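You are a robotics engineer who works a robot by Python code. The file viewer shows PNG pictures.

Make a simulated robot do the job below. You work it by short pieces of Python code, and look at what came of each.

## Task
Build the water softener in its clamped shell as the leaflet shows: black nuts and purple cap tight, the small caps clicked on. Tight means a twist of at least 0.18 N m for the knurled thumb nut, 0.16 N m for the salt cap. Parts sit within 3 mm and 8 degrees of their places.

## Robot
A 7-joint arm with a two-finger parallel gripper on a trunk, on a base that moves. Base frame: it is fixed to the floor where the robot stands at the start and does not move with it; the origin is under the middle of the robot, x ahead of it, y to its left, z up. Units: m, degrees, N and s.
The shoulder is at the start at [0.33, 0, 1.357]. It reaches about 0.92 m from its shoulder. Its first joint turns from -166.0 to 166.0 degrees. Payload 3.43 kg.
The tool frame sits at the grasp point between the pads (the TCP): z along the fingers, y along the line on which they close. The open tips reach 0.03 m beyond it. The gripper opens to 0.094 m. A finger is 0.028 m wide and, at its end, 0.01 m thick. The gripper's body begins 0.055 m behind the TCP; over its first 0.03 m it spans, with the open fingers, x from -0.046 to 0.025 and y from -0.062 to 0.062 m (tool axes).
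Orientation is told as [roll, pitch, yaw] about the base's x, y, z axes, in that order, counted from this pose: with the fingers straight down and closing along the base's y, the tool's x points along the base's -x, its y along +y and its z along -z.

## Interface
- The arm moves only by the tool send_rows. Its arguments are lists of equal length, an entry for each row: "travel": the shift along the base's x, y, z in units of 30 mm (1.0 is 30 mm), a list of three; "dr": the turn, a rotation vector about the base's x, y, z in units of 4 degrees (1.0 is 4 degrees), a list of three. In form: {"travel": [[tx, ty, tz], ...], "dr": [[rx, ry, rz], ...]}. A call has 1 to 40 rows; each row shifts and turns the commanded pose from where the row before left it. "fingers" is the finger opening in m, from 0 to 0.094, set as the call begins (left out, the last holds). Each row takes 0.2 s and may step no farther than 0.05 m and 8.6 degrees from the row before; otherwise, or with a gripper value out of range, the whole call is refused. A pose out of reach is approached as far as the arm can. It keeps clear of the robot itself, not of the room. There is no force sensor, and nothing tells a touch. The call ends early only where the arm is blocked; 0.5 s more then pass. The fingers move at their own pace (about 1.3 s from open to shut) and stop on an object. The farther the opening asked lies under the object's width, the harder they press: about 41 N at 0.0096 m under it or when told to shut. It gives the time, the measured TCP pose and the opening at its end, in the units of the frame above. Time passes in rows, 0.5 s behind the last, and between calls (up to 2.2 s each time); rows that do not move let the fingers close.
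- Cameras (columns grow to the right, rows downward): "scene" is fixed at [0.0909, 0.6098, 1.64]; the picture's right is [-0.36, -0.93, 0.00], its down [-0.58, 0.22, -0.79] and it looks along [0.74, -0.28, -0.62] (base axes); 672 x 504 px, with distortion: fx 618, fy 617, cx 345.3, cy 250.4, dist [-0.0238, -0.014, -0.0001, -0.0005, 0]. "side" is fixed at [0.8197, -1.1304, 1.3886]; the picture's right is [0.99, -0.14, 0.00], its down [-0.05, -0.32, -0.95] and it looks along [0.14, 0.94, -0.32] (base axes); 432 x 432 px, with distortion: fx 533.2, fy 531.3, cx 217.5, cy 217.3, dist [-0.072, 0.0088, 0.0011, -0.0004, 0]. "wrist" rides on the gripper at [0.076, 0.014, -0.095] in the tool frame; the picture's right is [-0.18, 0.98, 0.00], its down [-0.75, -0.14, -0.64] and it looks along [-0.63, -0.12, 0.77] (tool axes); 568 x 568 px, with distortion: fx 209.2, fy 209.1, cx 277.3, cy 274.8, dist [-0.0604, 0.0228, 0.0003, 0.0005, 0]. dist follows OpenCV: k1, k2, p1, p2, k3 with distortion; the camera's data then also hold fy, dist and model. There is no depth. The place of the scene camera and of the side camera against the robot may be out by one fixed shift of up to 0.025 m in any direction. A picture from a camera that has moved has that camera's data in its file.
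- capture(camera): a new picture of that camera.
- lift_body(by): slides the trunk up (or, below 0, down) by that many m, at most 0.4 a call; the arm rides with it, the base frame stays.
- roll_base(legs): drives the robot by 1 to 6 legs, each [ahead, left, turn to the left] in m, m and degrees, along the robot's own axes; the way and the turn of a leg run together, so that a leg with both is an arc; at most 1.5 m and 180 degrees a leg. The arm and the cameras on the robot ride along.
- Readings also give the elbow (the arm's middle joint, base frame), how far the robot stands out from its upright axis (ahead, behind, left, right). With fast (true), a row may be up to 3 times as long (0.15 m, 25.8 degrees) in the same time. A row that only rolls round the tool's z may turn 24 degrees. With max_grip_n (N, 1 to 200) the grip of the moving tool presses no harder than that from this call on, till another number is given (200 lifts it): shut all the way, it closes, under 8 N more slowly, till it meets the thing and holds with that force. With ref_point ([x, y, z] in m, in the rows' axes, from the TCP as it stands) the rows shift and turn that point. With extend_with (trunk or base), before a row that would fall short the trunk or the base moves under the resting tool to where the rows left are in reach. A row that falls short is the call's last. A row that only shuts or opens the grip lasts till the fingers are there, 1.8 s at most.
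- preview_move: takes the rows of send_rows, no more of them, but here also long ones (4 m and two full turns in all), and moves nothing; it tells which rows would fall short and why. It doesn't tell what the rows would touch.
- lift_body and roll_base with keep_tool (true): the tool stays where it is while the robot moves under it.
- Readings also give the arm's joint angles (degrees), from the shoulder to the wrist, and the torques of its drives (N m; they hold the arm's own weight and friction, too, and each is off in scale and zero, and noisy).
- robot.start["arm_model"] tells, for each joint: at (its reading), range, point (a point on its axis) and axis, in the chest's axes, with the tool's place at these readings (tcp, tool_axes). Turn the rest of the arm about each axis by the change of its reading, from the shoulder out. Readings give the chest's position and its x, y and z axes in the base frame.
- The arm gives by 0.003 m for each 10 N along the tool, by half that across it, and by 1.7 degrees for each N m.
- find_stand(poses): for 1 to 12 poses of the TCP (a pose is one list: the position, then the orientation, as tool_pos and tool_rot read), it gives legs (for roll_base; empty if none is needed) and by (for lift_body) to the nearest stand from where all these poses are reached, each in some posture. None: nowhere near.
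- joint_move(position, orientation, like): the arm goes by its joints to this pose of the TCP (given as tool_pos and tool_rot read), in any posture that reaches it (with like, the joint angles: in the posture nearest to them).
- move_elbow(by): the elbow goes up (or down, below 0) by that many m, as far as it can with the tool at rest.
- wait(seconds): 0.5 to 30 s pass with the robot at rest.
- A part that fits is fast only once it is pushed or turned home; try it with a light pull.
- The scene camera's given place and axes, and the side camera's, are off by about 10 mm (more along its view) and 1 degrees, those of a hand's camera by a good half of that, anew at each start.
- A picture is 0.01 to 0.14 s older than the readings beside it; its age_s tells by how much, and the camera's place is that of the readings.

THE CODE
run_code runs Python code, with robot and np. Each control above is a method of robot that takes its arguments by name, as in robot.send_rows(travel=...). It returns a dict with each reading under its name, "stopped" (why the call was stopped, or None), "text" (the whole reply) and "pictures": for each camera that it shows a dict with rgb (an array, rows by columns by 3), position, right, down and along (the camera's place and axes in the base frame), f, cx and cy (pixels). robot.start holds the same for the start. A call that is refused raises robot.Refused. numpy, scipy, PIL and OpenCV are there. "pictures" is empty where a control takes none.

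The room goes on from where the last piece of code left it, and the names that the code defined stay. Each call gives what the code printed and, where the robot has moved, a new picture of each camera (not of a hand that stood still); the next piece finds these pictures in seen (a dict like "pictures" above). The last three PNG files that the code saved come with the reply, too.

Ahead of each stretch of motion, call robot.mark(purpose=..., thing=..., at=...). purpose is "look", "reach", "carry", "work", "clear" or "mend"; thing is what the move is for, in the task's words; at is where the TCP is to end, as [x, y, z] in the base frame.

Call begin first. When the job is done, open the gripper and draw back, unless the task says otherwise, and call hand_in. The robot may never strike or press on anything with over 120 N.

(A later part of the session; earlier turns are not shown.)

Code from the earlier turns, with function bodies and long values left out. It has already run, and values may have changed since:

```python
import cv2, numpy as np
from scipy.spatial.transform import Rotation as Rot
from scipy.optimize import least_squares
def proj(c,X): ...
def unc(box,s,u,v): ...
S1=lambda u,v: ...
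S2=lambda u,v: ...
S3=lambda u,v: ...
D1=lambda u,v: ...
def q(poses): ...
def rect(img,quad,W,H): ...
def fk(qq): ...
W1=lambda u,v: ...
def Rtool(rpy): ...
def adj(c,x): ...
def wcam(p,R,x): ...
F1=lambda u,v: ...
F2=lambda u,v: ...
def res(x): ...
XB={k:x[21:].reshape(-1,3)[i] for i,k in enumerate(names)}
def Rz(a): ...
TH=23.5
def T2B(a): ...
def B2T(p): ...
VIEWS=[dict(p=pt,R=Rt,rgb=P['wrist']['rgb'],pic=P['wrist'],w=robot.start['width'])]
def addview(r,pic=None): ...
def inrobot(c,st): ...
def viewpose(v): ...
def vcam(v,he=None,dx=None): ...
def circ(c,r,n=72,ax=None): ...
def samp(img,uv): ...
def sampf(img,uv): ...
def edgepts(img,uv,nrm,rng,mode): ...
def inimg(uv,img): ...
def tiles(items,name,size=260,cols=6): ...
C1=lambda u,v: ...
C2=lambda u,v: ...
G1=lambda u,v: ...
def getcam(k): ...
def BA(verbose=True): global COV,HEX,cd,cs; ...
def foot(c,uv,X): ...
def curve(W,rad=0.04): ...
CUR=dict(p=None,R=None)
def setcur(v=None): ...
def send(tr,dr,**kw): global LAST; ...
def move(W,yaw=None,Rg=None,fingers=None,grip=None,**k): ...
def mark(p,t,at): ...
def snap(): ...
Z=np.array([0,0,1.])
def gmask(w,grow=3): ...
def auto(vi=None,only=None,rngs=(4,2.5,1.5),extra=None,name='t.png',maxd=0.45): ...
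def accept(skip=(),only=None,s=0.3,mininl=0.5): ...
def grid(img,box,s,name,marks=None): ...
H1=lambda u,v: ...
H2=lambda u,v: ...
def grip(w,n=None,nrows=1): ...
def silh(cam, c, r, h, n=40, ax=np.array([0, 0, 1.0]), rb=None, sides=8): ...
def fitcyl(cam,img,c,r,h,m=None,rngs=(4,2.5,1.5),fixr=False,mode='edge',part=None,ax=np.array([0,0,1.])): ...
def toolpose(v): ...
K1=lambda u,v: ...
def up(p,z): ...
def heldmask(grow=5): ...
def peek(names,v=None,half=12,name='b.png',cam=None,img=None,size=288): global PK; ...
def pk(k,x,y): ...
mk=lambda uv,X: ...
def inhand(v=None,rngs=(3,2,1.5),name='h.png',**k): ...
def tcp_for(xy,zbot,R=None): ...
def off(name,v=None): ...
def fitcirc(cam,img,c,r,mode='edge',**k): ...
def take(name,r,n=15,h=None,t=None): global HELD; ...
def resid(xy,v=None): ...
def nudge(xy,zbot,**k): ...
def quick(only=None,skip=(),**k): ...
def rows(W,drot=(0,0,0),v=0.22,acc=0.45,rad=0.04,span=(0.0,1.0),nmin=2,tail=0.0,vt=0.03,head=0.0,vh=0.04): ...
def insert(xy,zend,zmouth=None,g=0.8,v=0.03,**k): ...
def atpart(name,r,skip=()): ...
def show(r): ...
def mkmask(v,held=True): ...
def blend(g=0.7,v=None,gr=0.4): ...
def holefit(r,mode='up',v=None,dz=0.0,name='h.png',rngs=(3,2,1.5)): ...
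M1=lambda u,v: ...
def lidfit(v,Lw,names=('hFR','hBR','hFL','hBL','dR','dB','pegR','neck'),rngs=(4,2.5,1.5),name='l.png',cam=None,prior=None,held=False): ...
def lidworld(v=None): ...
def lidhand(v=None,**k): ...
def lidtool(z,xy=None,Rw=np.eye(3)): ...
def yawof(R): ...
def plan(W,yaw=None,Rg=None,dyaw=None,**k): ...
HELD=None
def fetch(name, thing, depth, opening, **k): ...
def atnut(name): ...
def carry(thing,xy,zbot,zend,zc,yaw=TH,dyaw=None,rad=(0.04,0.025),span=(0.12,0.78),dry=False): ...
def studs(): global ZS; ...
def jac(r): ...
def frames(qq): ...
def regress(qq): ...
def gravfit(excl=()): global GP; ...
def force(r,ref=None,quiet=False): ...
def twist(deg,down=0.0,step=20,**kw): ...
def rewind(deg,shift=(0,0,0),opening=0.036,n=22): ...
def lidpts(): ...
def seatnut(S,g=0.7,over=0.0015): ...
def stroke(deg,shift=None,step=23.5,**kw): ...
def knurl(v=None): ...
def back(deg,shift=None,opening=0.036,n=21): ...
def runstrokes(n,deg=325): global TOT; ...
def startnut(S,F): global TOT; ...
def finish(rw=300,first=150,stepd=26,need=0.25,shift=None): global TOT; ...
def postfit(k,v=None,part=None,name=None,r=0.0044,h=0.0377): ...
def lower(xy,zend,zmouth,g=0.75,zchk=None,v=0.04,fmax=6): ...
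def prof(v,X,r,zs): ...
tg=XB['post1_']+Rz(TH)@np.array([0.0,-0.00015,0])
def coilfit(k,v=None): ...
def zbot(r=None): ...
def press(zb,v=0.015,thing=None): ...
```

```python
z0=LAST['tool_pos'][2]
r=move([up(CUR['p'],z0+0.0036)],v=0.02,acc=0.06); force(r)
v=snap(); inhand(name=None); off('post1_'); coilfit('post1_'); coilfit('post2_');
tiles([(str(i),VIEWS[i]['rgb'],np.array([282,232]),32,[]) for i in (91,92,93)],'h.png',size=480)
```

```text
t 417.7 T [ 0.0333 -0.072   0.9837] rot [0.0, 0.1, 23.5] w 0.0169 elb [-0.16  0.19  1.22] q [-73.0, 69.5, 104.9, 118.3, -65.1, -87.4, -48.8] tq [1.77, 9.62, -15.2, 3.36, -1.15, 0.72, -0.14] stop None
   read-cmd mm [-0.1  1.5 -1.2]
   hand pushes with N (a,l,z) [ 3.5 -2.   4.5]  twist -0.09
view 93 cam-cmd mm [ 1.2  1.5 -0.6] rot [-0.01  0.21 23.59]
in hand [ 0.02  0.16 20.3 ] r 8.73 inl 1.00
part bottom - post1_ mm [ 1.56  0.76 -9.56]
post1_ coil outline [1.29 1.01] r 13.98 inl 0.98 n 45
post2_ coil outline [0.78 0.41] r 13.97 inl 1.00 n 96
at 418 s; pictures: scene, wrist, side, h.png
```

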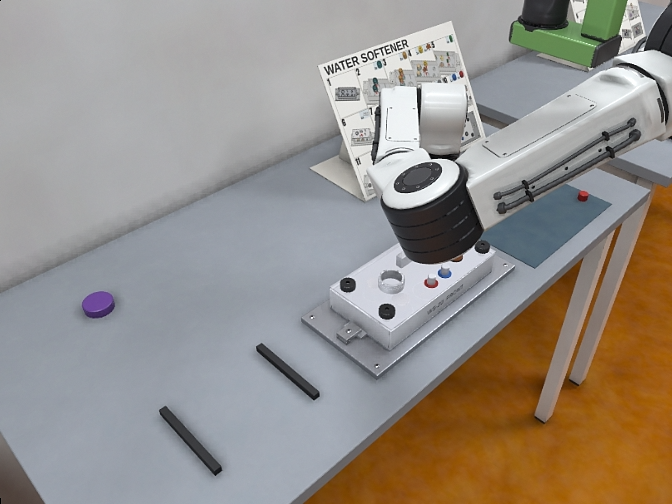

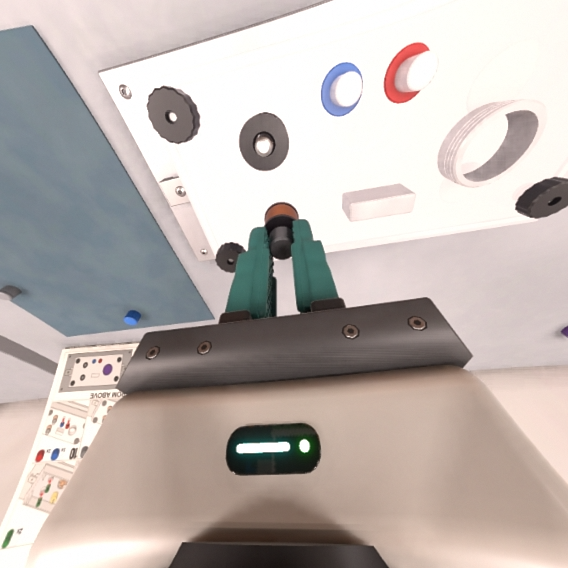

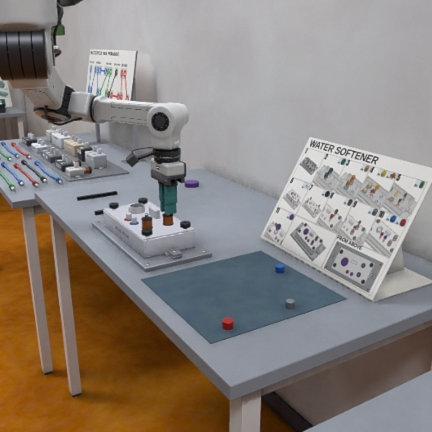

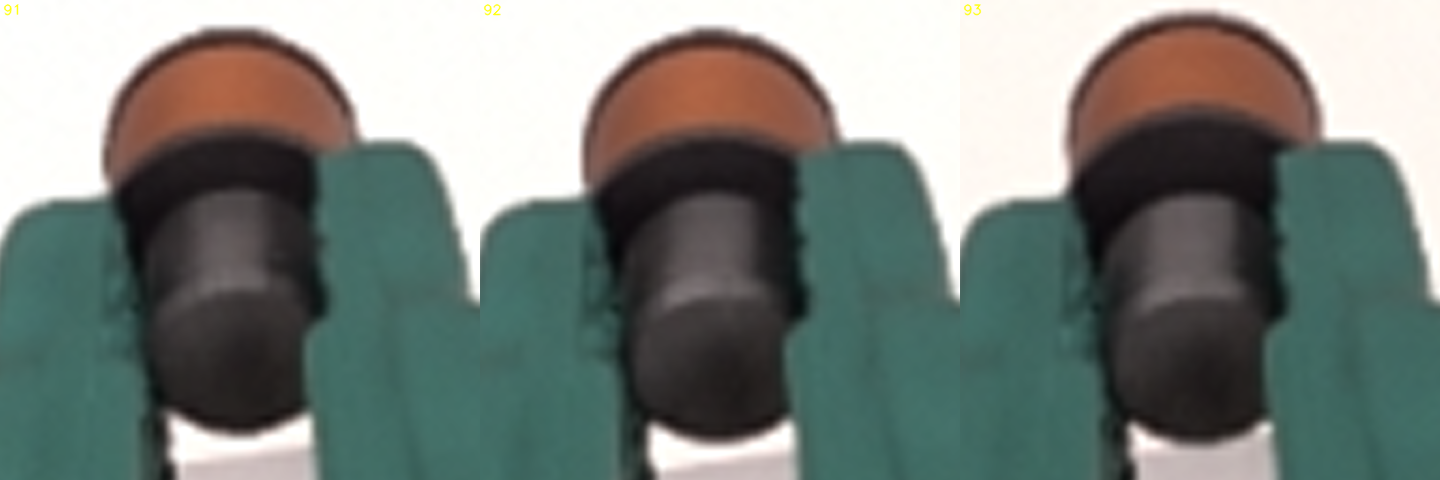

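```python
def relpose(i,j,pts=None,verbose=True):
    """true motion of the tool from view i to view j, by tracking patches on the lid"""
    vi,vj=VIEWS[i],VIEWS[j]; ci=vcam(vi)
    P=[XB[k] for k in ['scFR','clR','scBR','hdA_','hdB_','hdC_','hdD_','plFR']]+[up(XB['SFR'],0.9365),up(XB['SBR'],0.9365),up(XB['SBL'],0.9365)]
    for k,rr,zz in [('post2_',0.0138,0.9471),('SFR',0.013,0.9365),('dB_',0.012,0.9203),('dR_',0.012,0.9203),('neck_',0.0195,0.9384)]: P+=list(circ(up(XB[k],zz),rr,9)[:8])
    P=np.array(P if pts is None else pts); u=proj(ci,P); m=cv2.dilate((gmask(vi['w'])|heldmask()).astype(np.uint8),np.ones((15,15),np.uint8))
    ok=inimg(u,vi['rgb'])&(u.min(1)>10)&(u.max(1)<557); ok&=m[np.clip(u[:,1].round().astype(int),0,567),np.clip(u[:,0].round().astype(int),0,567)]==0
    P=P[ok];u=u[ok]
    g=lambda im:cv2.cvtColor(np.asarray(im,np.uint8),cv2.COLOR_RGB2GRAY).astype(np.float32)
    A,B=g(vi['rgb']),g(vj['rgb']); u1=proj(vcam(vj),P); out=[];keep=[]
    for n,(a,b) in enumerate(zip(u,u1)):
        T=cv2.getRectSubPix(A,(17,17),tuple(map(float,a))); S=cv2.getRectSubPix(B,(33,33),tuple(map(float,b)))
        W=np.array([[1,0,8],[0,1,8]],np.float32)
        try: cc,W=cv2.findTransformECC(T,S,W,cv2.MOTION_TRANSLATION,(3,60,1e-5),None,1)
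        except cv2.error: continue
        if cc>0.95: out.append(b+W[:,2]-8); keep.append(n)
    P=P[keep]; out=np.array(out)
    fn=lambda x:np.r_[(proj(vcam(vj,dx=x),P)-out).ravel()/0.15,(x[3:]-vi['dx'][3:])/0.003]
    s=least_squares(fn,vj['dx'].copy(),loss='soft_l1',x_scale=1e-3)
    pi_,Ri=toolpose(vi); pj=vj['p2']+s.x[:3]; Rj=Rot.from_rotvec(s.x[3:]).as_matrix()@vj['R']; tip=np.array([0,0,0.03])
    d=(pj+Rj@tip-pi_-Ri@tip)@Rz(TH)*1000
    if verbose: print(i,'->',j,'n',len(P),'rms %.2f'%(np.sqrt(np.mean(s.fun[:-3]**2))*0.15),'tips moved mm',np.round(d,2),'turn',np.round(np.degrees(Rot.from_matrix(Rj@Ri.T).as_rotvec())@Rz(TH),2))
    return d
for j in (90,92,93): relpose(91,j)
relpose(89,90)
tiles([(str(i),np.clip(255*(VIEWS[i]['rgb']/255.)**0.5,0,255),np.array([282,232]),30,[]) for i in (89,90,91,92,93)],'h.png',size=420,cols=3)
for i in (89,90,91,92,93):
    col=VIEWS[i]['rgb'][200:264,280:283].astype(float).mean((1,2)); print(i,col.round().astype(int).tolist())
```

```text
91 -> 90 n 47 rms 0.39 tips moved mm [ 0.68 -0.    6.98] turn [-0.16 -0.07 -0.02]
91 -> 92 n 47 rms 0.30 tips moved mm [ 0.61 -0.06 -2.07] turn [-0.04 -0.02  0.04]
91 -> 93 n 48 rms 0.29 tips moved mm [ 1.24 -0.46  1.03] turn [-0.06 -0.03  0.04]
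89 -> 90 n 41 rms 0.84 tips moved mm [ -0.65   0.71 -14.52] turn [ 0.1   0.15 -0.01]
89 [116, 116, 107, 84, 60, 50, 48, 49, 49, 48, 48, 48, 48, 47, 36, 41, 43, 44, 47, 50, 52, 53, 73, 110, 148, 96, 105, 107, 109, 109, 108, 107, 107, 107, 109, 108, 108, 110, 108, 77, 61, 59, 57, 53, 49, 45, 42, 37, 36, 34, 34, 34, 34, 35, 36, 36, 32, 43, 122, 217, 214, 211, 210, 209]
90 [99, 47, 83, 100, 96, 97, 98, 99, 99, 100, 97, 89, 67, 44, 33, 33, 32, 31, 30, 29, 27, 26, 25, 26, 17, 43, 88, 85, 82, 87, 89, 88, 89, 90, 89, 89, 91, 93, 92, 64, 50, 48, 48, 44, 40, 38, 34, 32, 30, 30, 29, 29, 29, 31, 30, 31, 28, 36, 105, 185, 183, 179, 179, 178]
91 [254, 254, 254, 254, 125, 59, 80, 117, 116, 115, 115, 114, 114, 114, 112, 113, 103, 75, 55, 35, 31, 33, 31, 29, 27, 41, 72, 74, 76, 80, 87, 90, 93, 94, 95, 95, 100, 103, 102, 72, 58, 54, 54, 51, 47, 43, 39, 37, 35, 34, 34, 34, 33, 35, 35, 35, 31, 46, 146, 254, 250, 215, 195, 197]
92 [254, 254, 254, 255, 130, 61, 63, 116, 116, 113, 113, 114, 113, 112, 112, 112, 110, 87, 70, 40, 33, 34, 32, 28, 25, 29, 62, 84, 85, 85, 88, 90, 92, 94, 92, 93, 97, 102, 107, 104, 75, 62, 62, 58, 54, 49, 44, 39, 37, 35, 33, 33, 32, 34, 34, 35, 35, 34, 46, 136, 249, 247, 198, 190]
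93 [250, 232, 125, 61, 97, 109, 107, 105, 105, 106, 109, 108, 106, 106, 80, 69, 46, 35, 36, 34, 32, 29, 29, 26, 23, 25, 59, 92, 94, 94, 93, 95, 97, 99, 96, 96, 97, 100, 103, 102, 72, 60, 58, 55, 52, 46, 42, 38, 35, 33, 30, 30, 30, 32, 32, 32, 34, 34, 36, 94, 177, 187, 187, 188]
at 418 s; pictures: h.png
```

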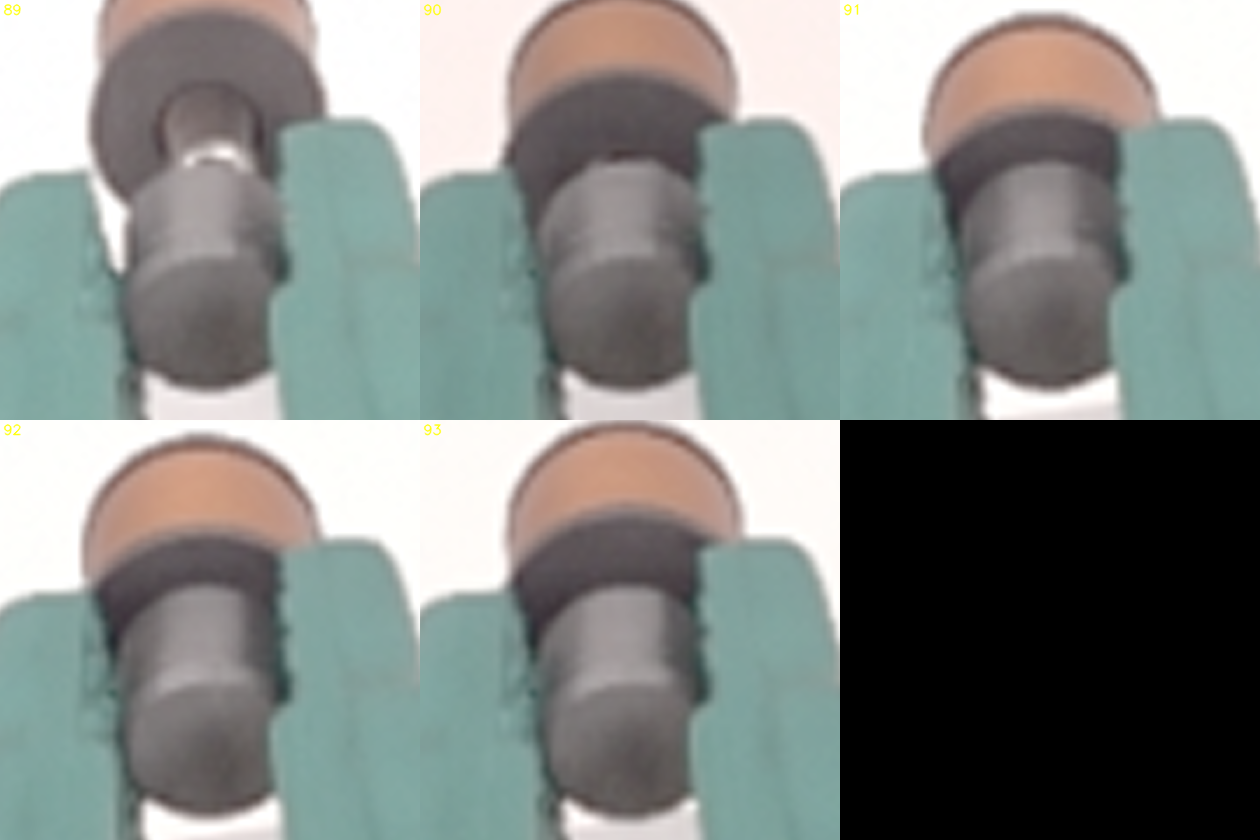

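```python
HELD['t']=np.array([0.0008,0.0004,0.0192])
sh=Rz(TH)@np.array([-0.0005,0.0007,0])
top=up(CUR['p']+sh,0.9615+HELD['t'][2]+HELD['h'])
mark('mend','grey cap',top)
r=move([CUR['p']+sh+Z*0.0025],v=0.02,acc=0.06); F,_=force(r); print(zbot())
if F[2]<7.5:
    r=move([top],v=0.03,acc=0.08); force(r); print(zbot())
v=snap(); inhand(name=None); off('post1_'); coilfit('post1_'); coilfit('post2_'); relpose(93,len(VIEWS)-1)
tiles([(str(i),np.clip(255*(VIEWS[i]['rgb']/255.)**0.5,0,255),np.array([282,228]),36,[]) for i in (89,93,len(VIEWS)-1)],'h.png',size=460,cols=3)
```

```text
t 418.6 T [ 0.0324 -0.0733  0.9869] rot [-0.1, -0.1, 23.4] w 0.0169 elb [-0.16  0.2   1.22] q [-73.1, 69.7, 104.6, 118.9, -65.2, -87.6, -49.0] tq [0.53, 9.38, -12.17, 3.43, -1.53, 0.16, -0.11] stop None
   read-cmd mm [ 0.4 -0.4 -0.5]
   hand pushes with N (a,l,z) [-0.8 -1.7  0.4]  twist -0.06
0.9521706135678476
t 419.6 T [ 0.0335 -0.0728  0.9974] rot [-0.2, -0.1, 23.4] w 0.0169 elb [-0.16  0.2   1.23] q [-73.1, 70.3, 103.5, 119.5, -66.3, -88.4, -49.2] tq [0.6, 10.14, -12.46, 2.31, -1.32, -0.08, -0.05] stop None
   read-cmd mm [1.2 0.5 1.2]
   hand pushes with N (a,l,z) [-0.6 -0.   0.3]  twist -0.0
0.9626706135678476
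view 94 cam-cmd mm [0.5 0.6 0.3] rot [-0.14  0.   23.6 ]
in hand [ 0.7   0.16 19.2 ] r 8.62 inl 0.95
part bottom - post1_ mm [0.29 0.78 3.75]
post1_ coil outline [-0.02  1.06] r 13.90 inl 0.92 n 53
post2_ coil outline [-0.27  0.5 ] r 13.86 inl 1.00 n 96
93 -> 94 n 45 rms 0.59 tips moved mm [-0.42  0.24 13.02] turn [-0.12 -0.15 -0.  ]
at 420 s; pictures: scene, wrist, side, h.png
```

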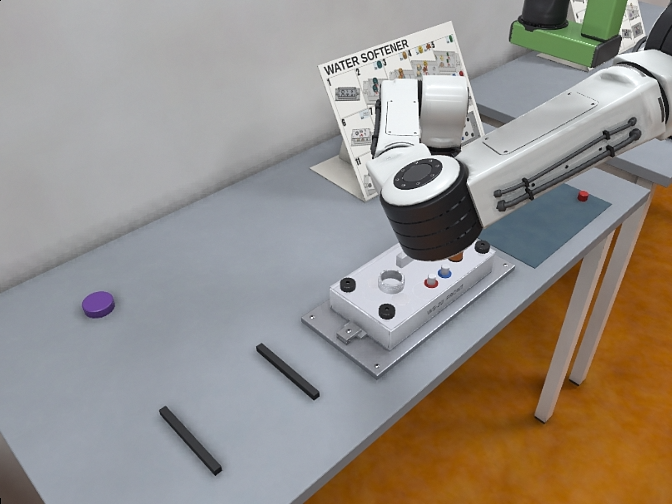

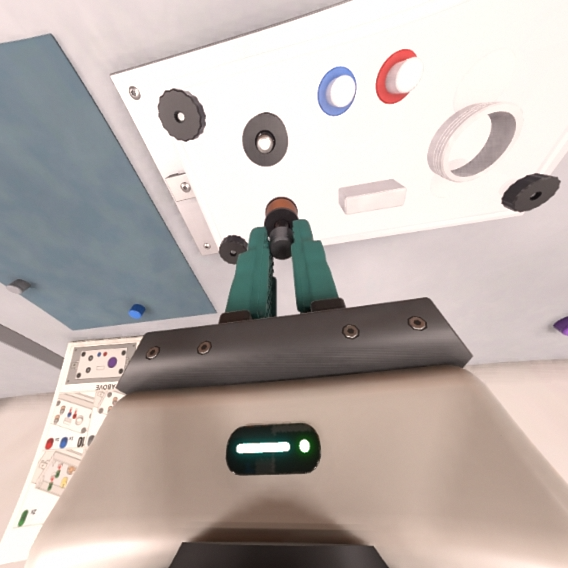

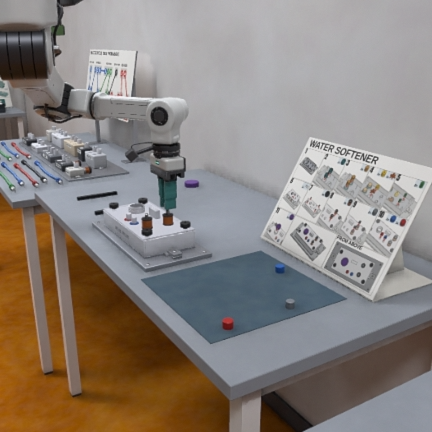

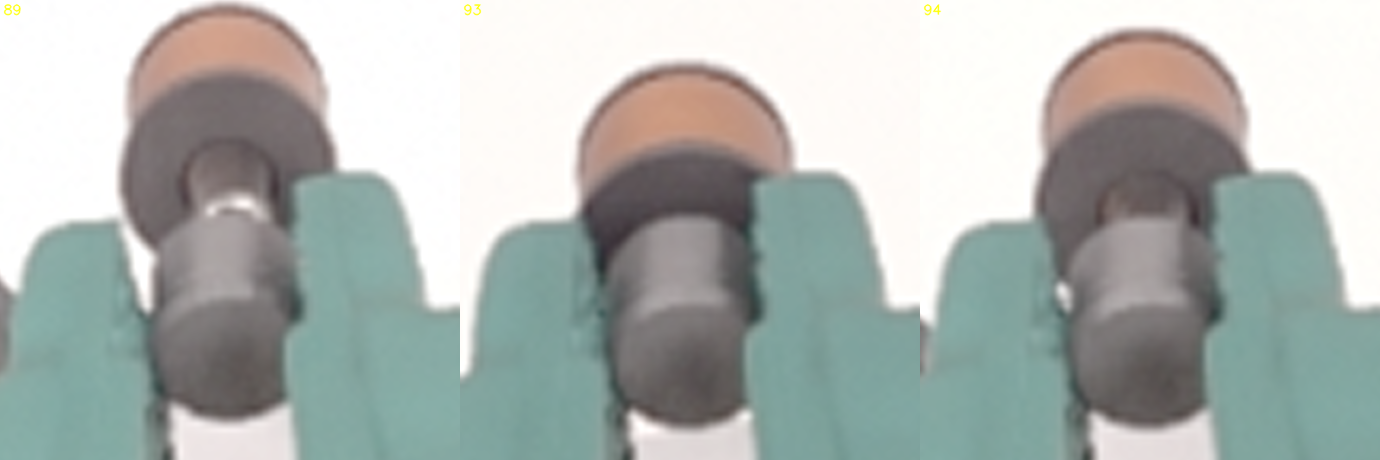

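```python
sh=Rz(TH)@np.array([-0.0005,0.0002,0]); L=HELD['t'][2]+HELD['h']
mark('mend','grey cap',up(CUR['p']+sh,0.9465+L))
r=move([CUR['p']+sh-Z*0.002,up(CUR['p']+sh,0.9515+L)],v=0.02,acc=0.06,rad=0.001,fingers=0.0,grip=41); F,_=force(r); print(zbot())
if F[2]>-6:
    F=press(0.9355,v=0.02)
v=snap(); inhand(name=None); off('post1_'); coilfit('post1_'); coilfit('post2_'); relpose(92,len(VIEWS)-1)
def strip(ids,half=30,size=460,ctr=(282,232),g=0.5):
    tiles([(str(i),np.clip(255*(VIEWS[i]['rgb']/255.)**g,0,255),np.array(ctr),half,[]) for i in ids],'h.png',size=size,cols=3)
    for i in ids: print(i,VIEWS[i]['rgb'][200:264,280:283].astype(float).mean((1,2)).round().astype(int).tolist())
strip([92,len(VIEWS)-1])
```

```text
t 420.8 T [ 0.0329 -0.0731  0.9873] rot [-0.2, -0.1, 23.4] w 0.0165 elb [-0.16  0.2   1.22] q [-73.4, 69.5, 104.6, 118.8, -65.2, -87.6, -48.6] tq [-0.16, 10.08, -12.47, 2.22, -1.22, 0.02, -0.04] stop None
   read-cmd mm [1.3 0.  1.1]
   hand pushes with N (a,l,z) [0.1 0.  0.1]  twist 0.01
0.9525706135678476
t 422.1 T [ 0.0327 -0.0717  0.9797] rot [-0.2, -0.1, 23.4] w 0.0165 elb [-0.16  0.2   1.21] q [-73.4, 68.9, 105.2, 118.2, -64.4, -87.2, -48.2] tq [0.46, 6.77, -1.73, -0.36, 1.21, 0.29, 0.01] stop None
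   read-cmd mm [0.5 1.2 9.5]
   hand pushes with N (a,l,z) [  1.   -1.  -34.1]  twist 0.06
   cmd zbot 0.9355 read zbot 0.9450
view 95 cam-cmd mm [ 0.7  0.6 10.5] rot [-0.17 -0.16 23.57]
in hand [ 0.62  0.21 19.2 ] r 8.61 inl 0.97
part bottom - post1_ mm [  0.11   0.91 -12.02]
post1_ coil outline [0.03 0.77] r 13.87 inl 1.00 n 42
post2_ coil outline [-0.25  0.16] r 13.90 inl 1.00 n 96
92 -> 95 n 46 rms 0.20 tips moved mm [ 0.1  -0.   -0.34] turn [-0.16 -0.13 -0.08]
92 [254, 254, 254, 255, 130, 61, 63, 116, 116, 113, 113, 114, 113, 112, 112, 112, 110, 87, 70, 40, 33, 34, 32, 28, 25, 29, 62, 84, 85, 85, 88, 90, 92, 94, 92, 93, 97, 102, 107, 104, 75, 62, 62, 58, 54, 49, 44, 39, 37, 35, 33, 33, 32, 34, 34, 35, 35, 34, 46, 136, 249, 247, 198, 190]
95 [242, 242, 244, 247, 118, 54, 58, 109, 108, 106, 105, 105, 105, 105, 103, 103, 102, 83, 67, 38, 30, 31, 30, 28, 25, 26, 50, 77, 78, 80, 80, 83, 84, 86, 85, 85, 89, 93, 96, 96, 69, 58, 56, 54, 50, 44, 39, 35, 33, 31, 29, 29, 29, 29, 29, 30, 31, 30, 36, 115, 229, 232, 185, 178]
at 422 s; pictures: scene, wrist, side, h.png
```

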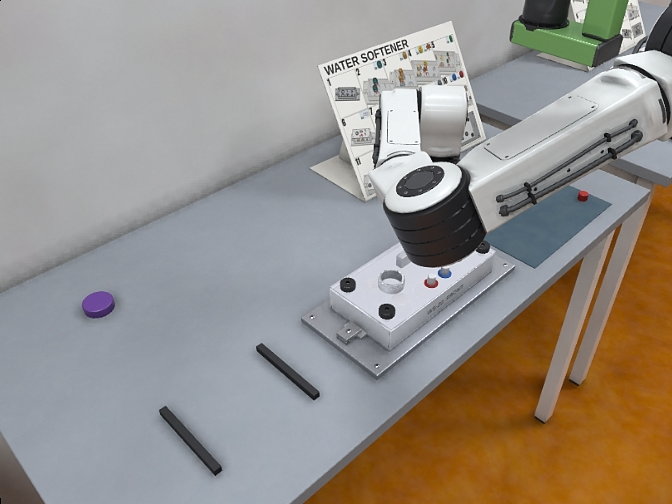

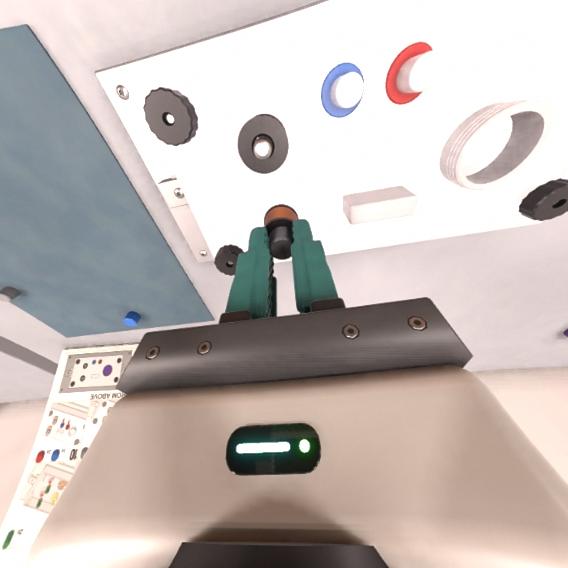

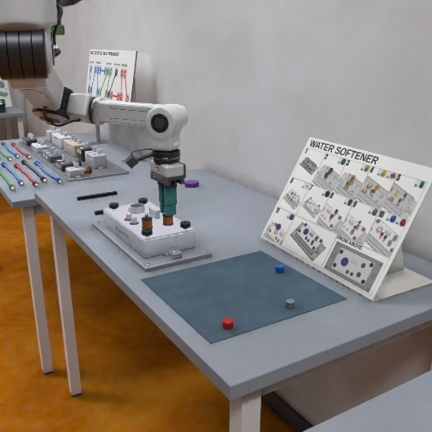

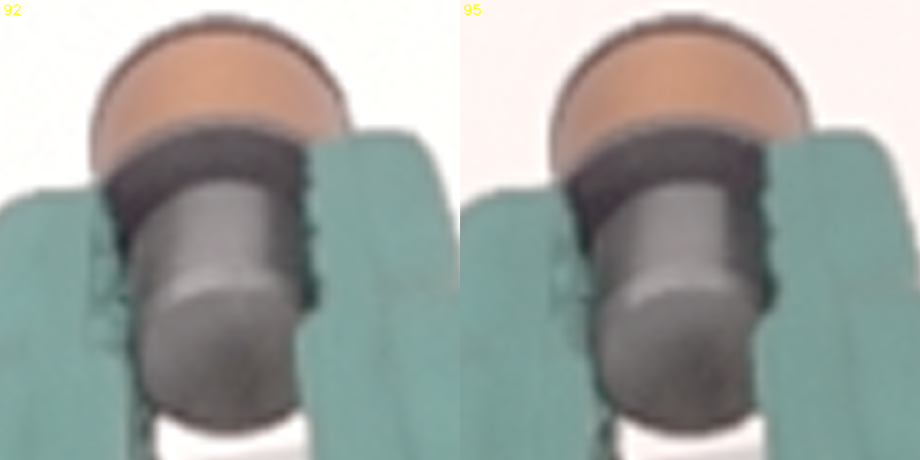

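```python
def pull(n=5.0,F=None,thing=None):
    F=force(LAST,quiet=True)[0] if F is None else F
    p=CUR['p']+Z*((-F[2]+n)*0.00029+0.0002)
    if thing: mark('work',thing,p)
    i=len(VIEWS)-1; r=move([p],v=0.025,acc=0.08,tail=0.002,vt=0.01); F,_=force(r); print('   cmd z %.4f'%p[2])
    snap(); d=relpose(i,len(VIEWS)-1); strip([i,len(VIEWS)-1]); return F,d
F,d=pull(5.0,thing='grey cap')
```

```text
t 423.3 T [ 0.0327 -0.0717  0.9797] rot [-0.1, -0.1, 23.4] w 0.0165 elb [-0.16  0.2   1.21] q [-73.4, 68.9, 105.0, 118.4, -64.4, -87.5, -48.4] tq [0.86, 10.15, -13.83, 4.88, -2.18, -0.07, -0.06] stop None
   read-cmd mm [ 0.5  1.2 -2.1]
   hand pushes with N (a,l,z) [-2.2 -1.6  7.7]  twist -0.01
   cmd z 0.9818
view 96 cam-cmd mm [0.8 1.  0.1] rot [-0.14  0.06 23.71]
95 -> 96 n 48 rms 0.14 tips moved mm [-0.01 -0.   -0.02] turn [0.08 0.09 0.05]
95 [242, 242, 244, 247, 118, 54, 58, 109, 108, 106, 105, 105, 105, 105, 103, 103, 102, 83, 67, 38, 30, 31, 30, 28, 25, 26, 50, 77, 78, 80, 80, 83, 84, 86, 85, 85, 89, 93, 96, 96, 69, 58, 56, 54, 50, 44, 39, 35, 33, 31, 29, 29, 29, 29, 29, 30, 31, 30, 36, 115, 229, 232, 185, 178]
96 [239, 239, 242, 244, 116, 54, 55, 103, 103, 101, 101, 101, 101, 102, 100, 101, 99, 81, 66, 38, 28, 31, 29, 27, 24, 25, 50, 77, 77, 77, 80, 81, 83, 86, 85, 85, 86, 93, 95, 95, 68, 56, 55, 52, 49, 44, 39, 35, 33, 31, 29, 29, 28, 28, 29, 31, 32, 30, 36, 112, 226, 230, 184, 176]
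at 423 s; pictures: scene, wrist, side, h.png
```

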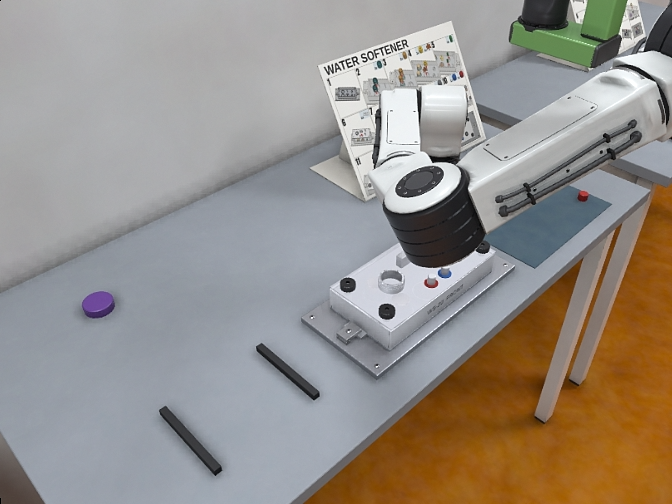

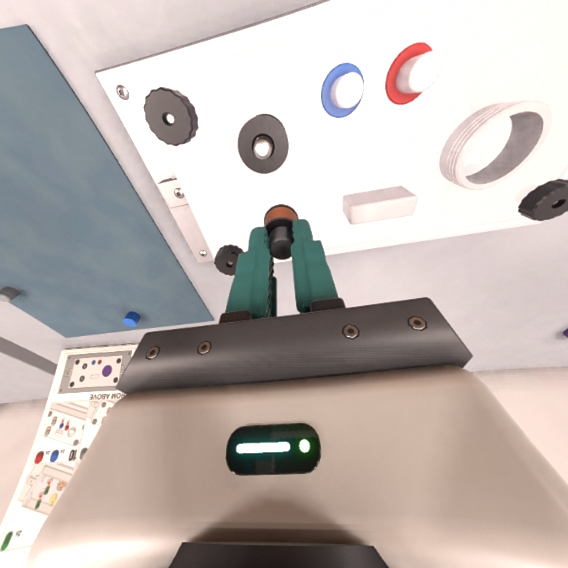

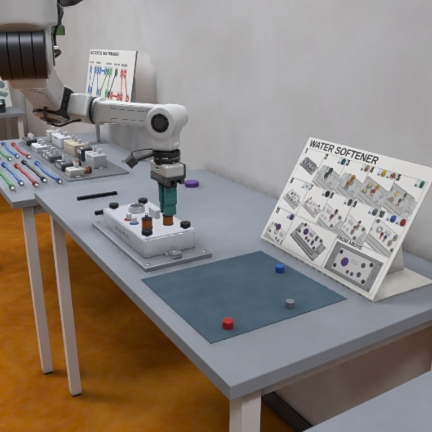

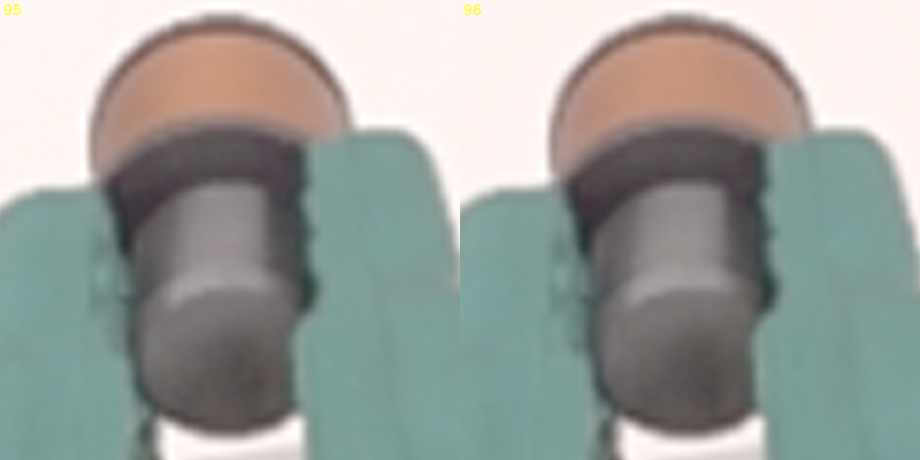

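```python
v=fetch('grey2','grey cap',0.0112,0.031,rel=0.031,relthing='grey cap',zc=1.015,yaw=TH)
print(LAST['joint angles'])
atpart('grey2',0.0088)
```

```text
t 424.1 T [ 0.0322 -0.073   0.983 ] rot [-0.1, -0.1, 23.4] w 0.0309 elb [-0.16  0.19  1.22] q [-73.4, 69.0, 104.9, 118.6, -64.5, -87.6, -48.7] tq [0.36, 10.63, -12.29, 2.59, -1.18, -0.03, 0.04] stop None
   read-cmd mm [ 0.6 -0.2  1.2]
t 428.7 T [ 0.0912 -0.4972  0.8935] rot [-0.1, 0.0, 23.4] w 0.0309 elb [ 0.02 -0.18  1.16] q [3.2, 58.4, 85.6, 67.1, -59.0, -81.6, -71.5] tq [-0.54, 13.89, -11.75, 3.34, -1.07, 0.08, -0.04] stop None
   read-cmd mm [ 0.8  0.  -0.5]
view 97 cam-cmd mm [ 0.  -0.1  0.6] rot [-0.09  0.07 23.56]
[3.2, 58.4, 85.6, 67.1, -59.0, -81.6, -71.5]
grey2 r9.0 d[-0.5 -0.4] i0.82; blue r10.6 d[-0.3 -0.1] i0.96; 
true-cmd T mm [0.35 0.21 0.57] dx [ 0.2  0.4  0.  -0.2 -0.  -0.3]
map in tool [ 0.35 -0.24 19.42]
outline in tool [ 0.16 -0.36 19.42] r 9.00 inl 0.84
at 429 s; pictures: scene, wrist, side, t.png, h.png
```

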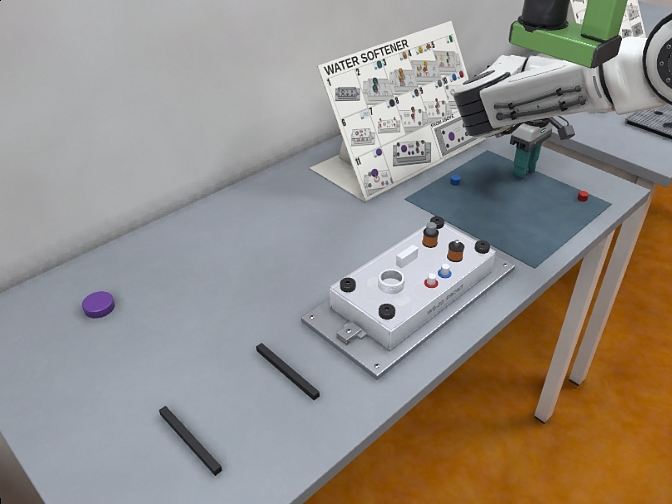

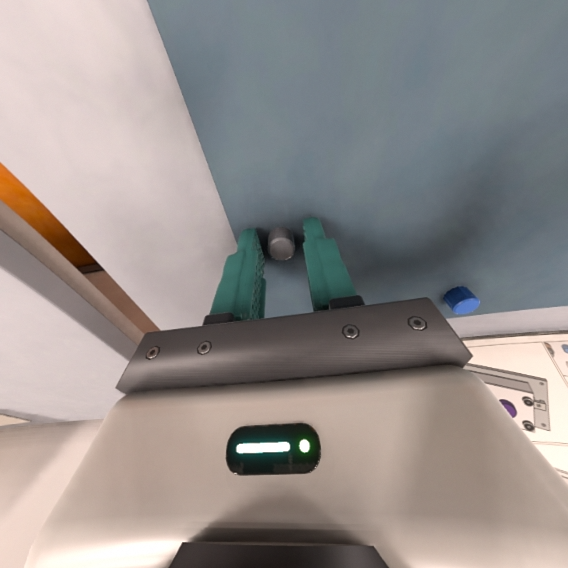

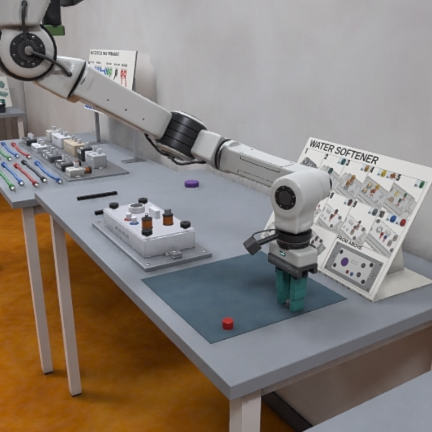

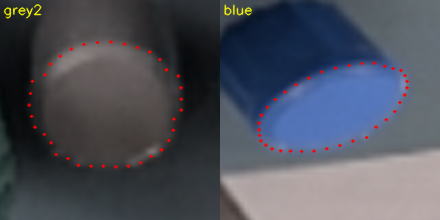

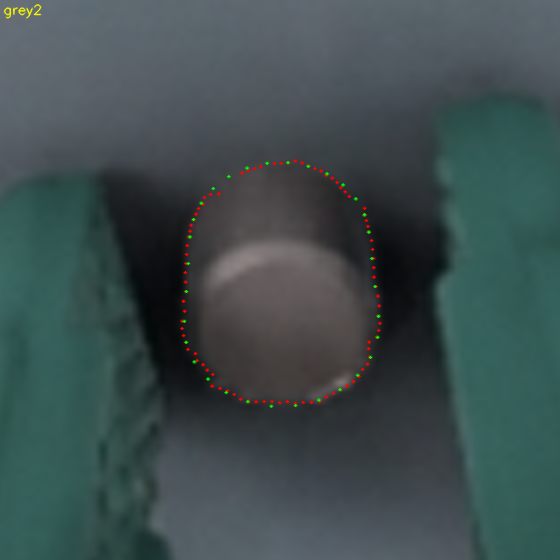

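```python
take('grey2',0.0088,n=41,h=0.0155,t=[0.0002,0.0,0.0194]); HELD['t'][1]=0.0003
v=snap(); t=inhand(name=None); HELD['t'][0]=t[0]
tg=XB['post2_']+Rz(TH)@np.array([-0.0002,0.0,0])
carry('grey cap',tg,0.967,0.9465,0.986)
v=snap(); print(LAST['joint angles']); force(LAST)
t=inhand(); HELD['t'][0]=t[0]
off('post2_'); f=coilfit('post2_'); c=vcam(v); X=up(f['c'],0.958)
tiles([('p2',np.clip(255*(v['rgb']/255.)**0.6,0,255),proj(c,X-Z*0.01)[0],24,[proj(c,circ(up(X,0.9471),0.0044,24)),proj(c,circ(X,0.0044,24)),f['e']]),('p2',np.clip(255*(v['rgb']/255.)**0.6,0,255),proj(c,X-Z*0.01)[0],24,[])],'b.png',size=520)
```

```text
t 429.7 T [ 0.0916 -0.4978  0.8938] rot [-0.1, 0.0, 23.4] w 0.0171 elb [ 0.02 -0.18  1.16] q [3.2, 58.3, 85.6, 67.0, -59.0, -81.6, -71.4] tq [0.37, 14.08, -11.58, 3.73, -1.16, -0.01, -0.06] stop None
   read-cmd mm [ 1.5 -0.4 -0.2]
{'t': array([ 0.0002, -0.0001,  0.0194]), 'r': 0.0088, 'h': 0.0155}
view 98 cam-cmd mm [1.9 1.3 0.4] rot [-0.01 -0.05 23.56]
in hand [ 0.26  0.36 19.4 ] r 8.48 inl 0.74
t 434.4 T [-0.0245 -0.0715  1.0046] rot [-0.1, 0.0, 23.5] w 0.0171 elb [-0.19  0.21  1.23] q [-79.2, 72.1, 108.0, 129.9, -64.9, -88.3, -54.1] tq [-0.29, 9.07, -10.86, 2.59, -1.03, 0.13, -0.03] stop None
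   read-cmd mm [1.2 1.3 2.7]
view 99 cam-cmd mm [0.4 0.1 1.5] rot [-0.02  0.01 23.65]
[-79.2, 72.1, 108.0, 129.9, -64.9, -88.3, -54.1]
   hand pushes with N (a,l,z) [ 0.6 -0.3 -1.2]  twist 0.02
in hand [ 0.25  0.6  19.4 ] r 8.74 inl 0.78
part bottom - post2_ mm [ 0.25 -0.09 10.51]
post2_ coil outline [ 0.76 -0.64] r 13.80 inl 0.98 n 56
at 434 s; pictures: scene, wrist, side, h.png, b.png
```

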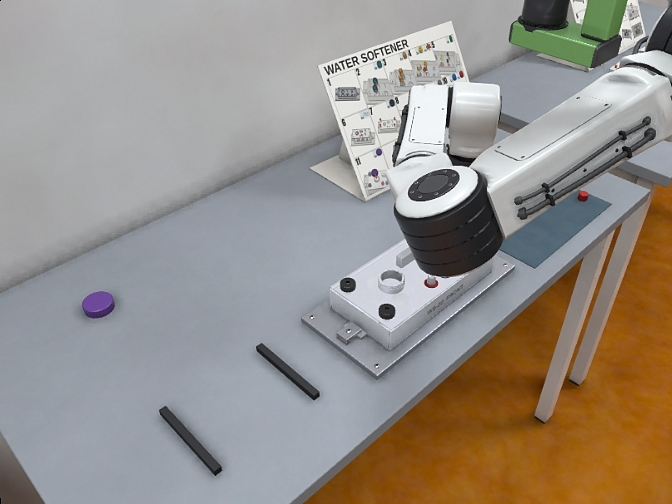

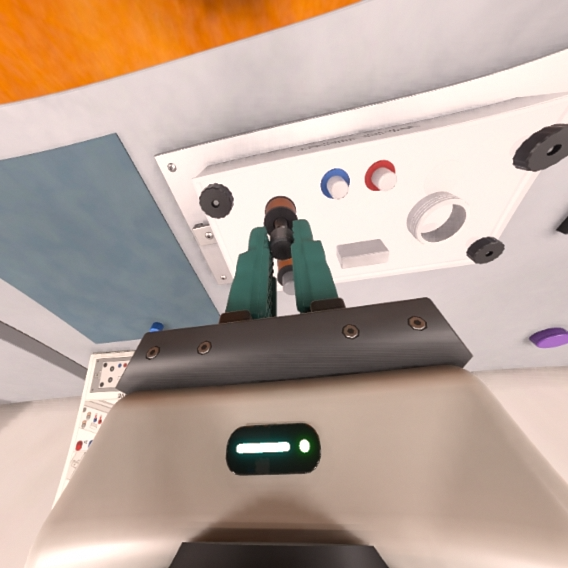

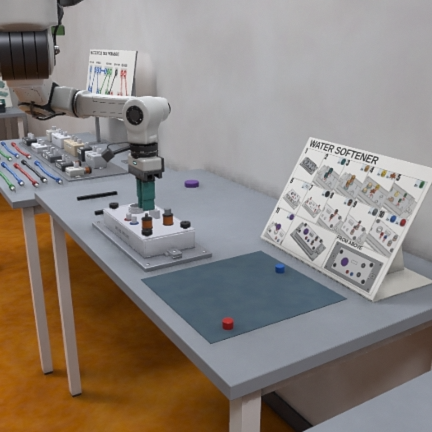

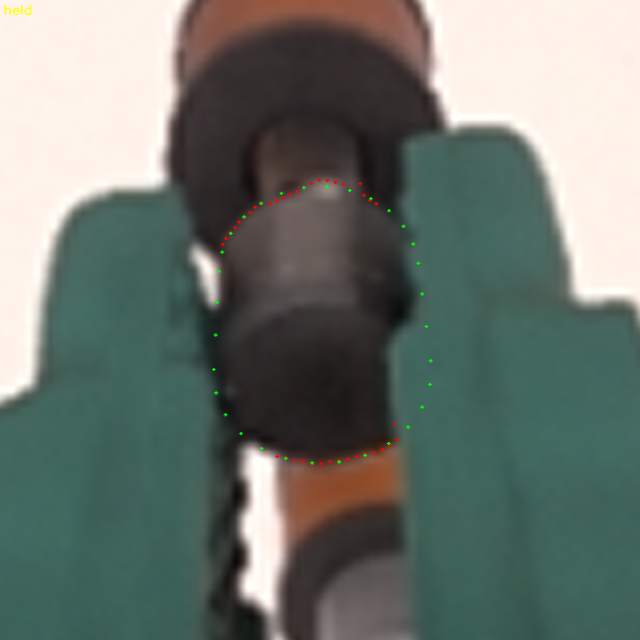

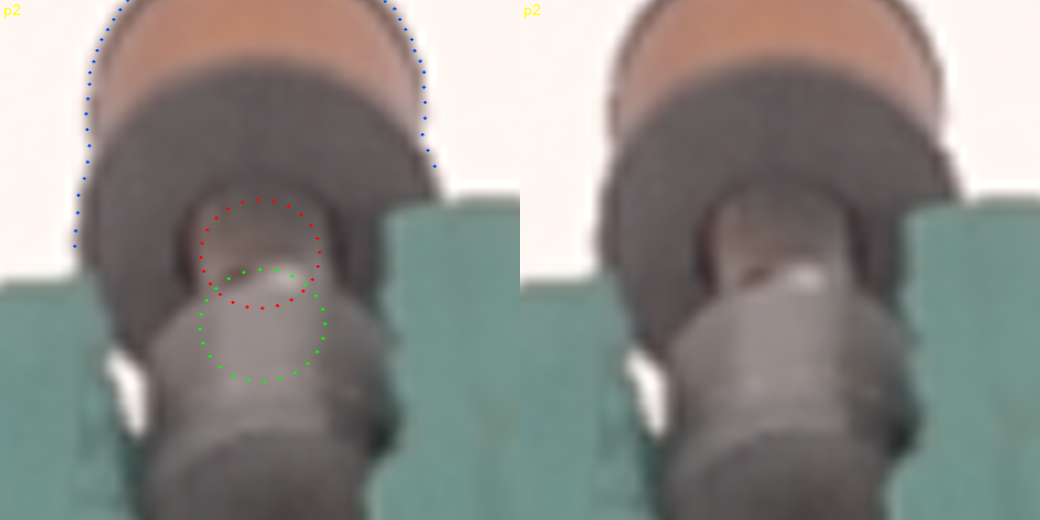

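```python
tg=XB['post2_']+Rz(TH)@np.array([0.0005,-0.0005,0])
ok=lower(tg,0.9515,0.958,g=0.7,zchk=0.9515,fmax=7)
F,_=force(LAST); print(zbot())
if ok:
    sh=np.clip(-F[:2]*0.00016,-0.0008,0.0008) if np.linalg.norm(F[:2])>2 else np.zeros(2)
    CURs=np.r_[sh,0]; p=up(CUR['p']+CURs,0.9360+HELD['t'][2]+HELD['h'])
    mark('work','grey cap',up(p,0.9465+0.035)); r=move([p],v=0.02,acc=0.05); F,_=force(r); print(zbot())
v=snap(); inhand(name=None); off('post2_'); coilfit('post2_'); strip([95,len(VIEWS)-1])
```

```text
hand pushes with N (a,l,z) [ 0.6 -0.3 -1.2]  twist 0.02
t 436.1 T [-0.0246 -0.0721  0.9863] rot [-0.1, 0.0, 23.5] w 0.0171 elb [-0.19  0.21  1.22] q [-79.4, 70.8, 110.1, 128.5, -62.7, -87.1, -53.3] tq [0.49, 9.16, -11.1, 2.87, -0.93, 0.2, -0.01] stop None
   read-cmd mm [ 0.4  0.8 -0.1]
   hand pushes with N (a,l,z) [ 1.2 -0.3 -0.8]  twist 0.04
   hand pushes with N (a,l,z) [ 1.2 -0.3 -0.8]  twist 0.04
0.9514
t 437.4 T [-0.0269 -0.0717  0.9814] rot [-0.1, 0.1, 23.4] w 0.0171 elb [-0.2   0.21  1.22] q [-79.5, 70.4, 110.7, 127.9, -62.1, -86.7, -52.9] tq [0.73, 6.57, -3.52, -1.37, 2.25, 0.79, 0.02] stop None
   read-cmd mm [-1.8  0.2 10.5]
   hand pushes with N (a,l,z) [  6.   -0.4 -35. ]  twist 0.07
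0.9465000000000001
view 100 cam-cmd mm [0.1 1.  9.4] rot [-0.03  0.1  23.65]
in hand [ 0.04  0.4  19.4 ] r 8.65 inl 1.00
part bottom - post2_ mm [  0.9    0.39 -12.62]
post2_ coil outline [1.21 0.22] r 13.94 inl 1.00 n 41
95 [242, 242, 244, 247, 118, 54, 58, 109, 108, 106, 105, 105, 105, 105, 103, 103, 102, 83, 67, 38, 30, 31, 30, 28, 25, 26, 50, 77, 78, 80, 80, 83, 84, 86, 85, 85, 89, 93, 96, 96, 69, 58, 56, 54, 50, 44, 39, 35, 33, 31, 29, 29, 29, 29, 29, 30, 31, 30, 36, 115, 229, 232, 185, 178]
100 [252, 252, 252, 252, 253, 229, 96, 56, 91, 104, 102, 99, 100, 102, 102, 103, 100, 101, 83, 66, 54, 35, 32, 32, 31, 30, 39, 66, 77, 79, 82, 86, 91, 94, 95, 96, 96, 95, 88, 91, 86, 61, 56, 54, 50, 45, 41, 38, 35, 33, 32, 32, 33, 35, 36, 37, 39, 41, 38, 76, 188, 253, 252, 252]
at 437 s; pictures: scene, wrist, side, h.png
```

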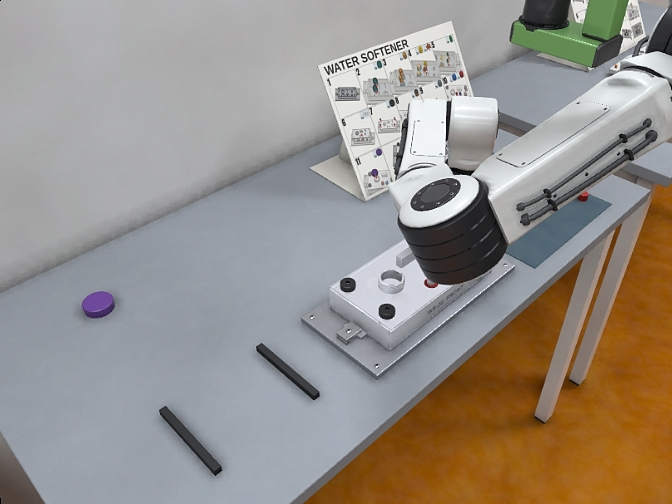

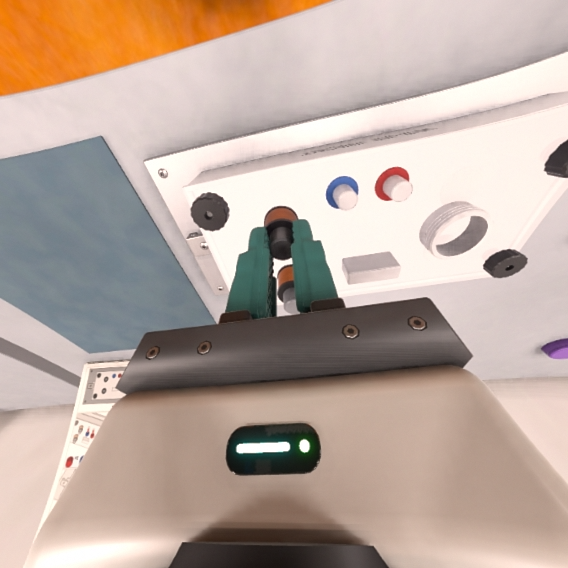

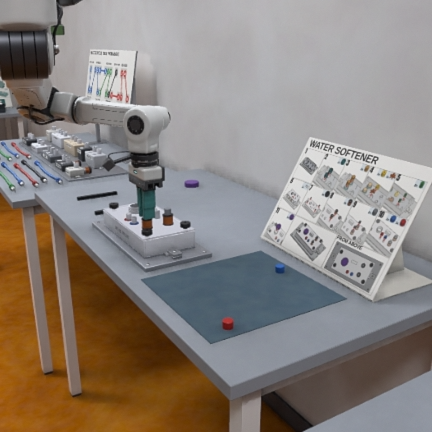

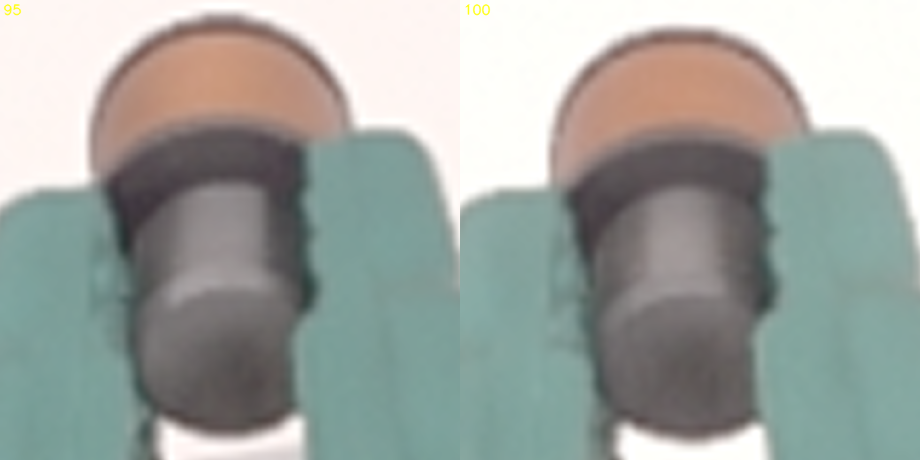

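```python
F,d=pull(3.5,thing='grey cap')
```

```text
t 438.5 T [-0.0268 -0.0718  0.9813] rot [0.0, 0.2, 23.5] w 0.0171 elb [-0.2   0.21  1.22] q [-79.5, 70.4, 110.6, 128.0, -62.1, -87.0, -53.1] tq [0.84, 9.53, -13.27, 3.48, -0.87, 0.35, -0.13] stop None
   read-cmd mm [-1.7  0.2 -1. ]
   hand pushes with N (a,l,z) [3.3 0.1 4.7]  twist -0.08
   cmd z 0.9823
view 101 cam-cmd mm [ 0.2  1.  -2.1] rot [ 0.06  0.17 23.71]
100 -> 101 n 39 rms 0.07 tips moved mm [ 0.03  0.02 -0.16] turn [0.08 0.04 0.05]
100 [252, 252, 252, 252, 253, 229, 96, 56, 91, 104, 102, 99, 100, 102, 102, 103, 100, 101, 83, 66, 54, 35, 32, 32, 31, 30, 39, 66, 77, 79, 82, 86, 91, 94, 95, 96, 96, 95, 88, 91, 86, 61, 56, 54, 50, 45, 41, 38, 35, 33, 32, 32, 33, 35, 36, 37, 39, 41, 38, 76, 188, 253, 252, 252]
101 [243, 243, 244, 243, 246, 230, 95, 51, 87, 99, 96, 96, 97, 97, 98, 98, 95, 95, 79, 62, 49, 32, 29, 30, 28, 27, 32, 56, 73, 75, 78, 83, 86, 89, 91, 93, 92, 92, 89, 89, 88, 58, 53, 50, 47, 43, 39, 35, 32, 30, 29, 29, 29, 31, 33, 34, 36, 37, 34, 59, 161, 246, 244, 243]
at 439 s; pictures: scene, wrist, side, h.png
```

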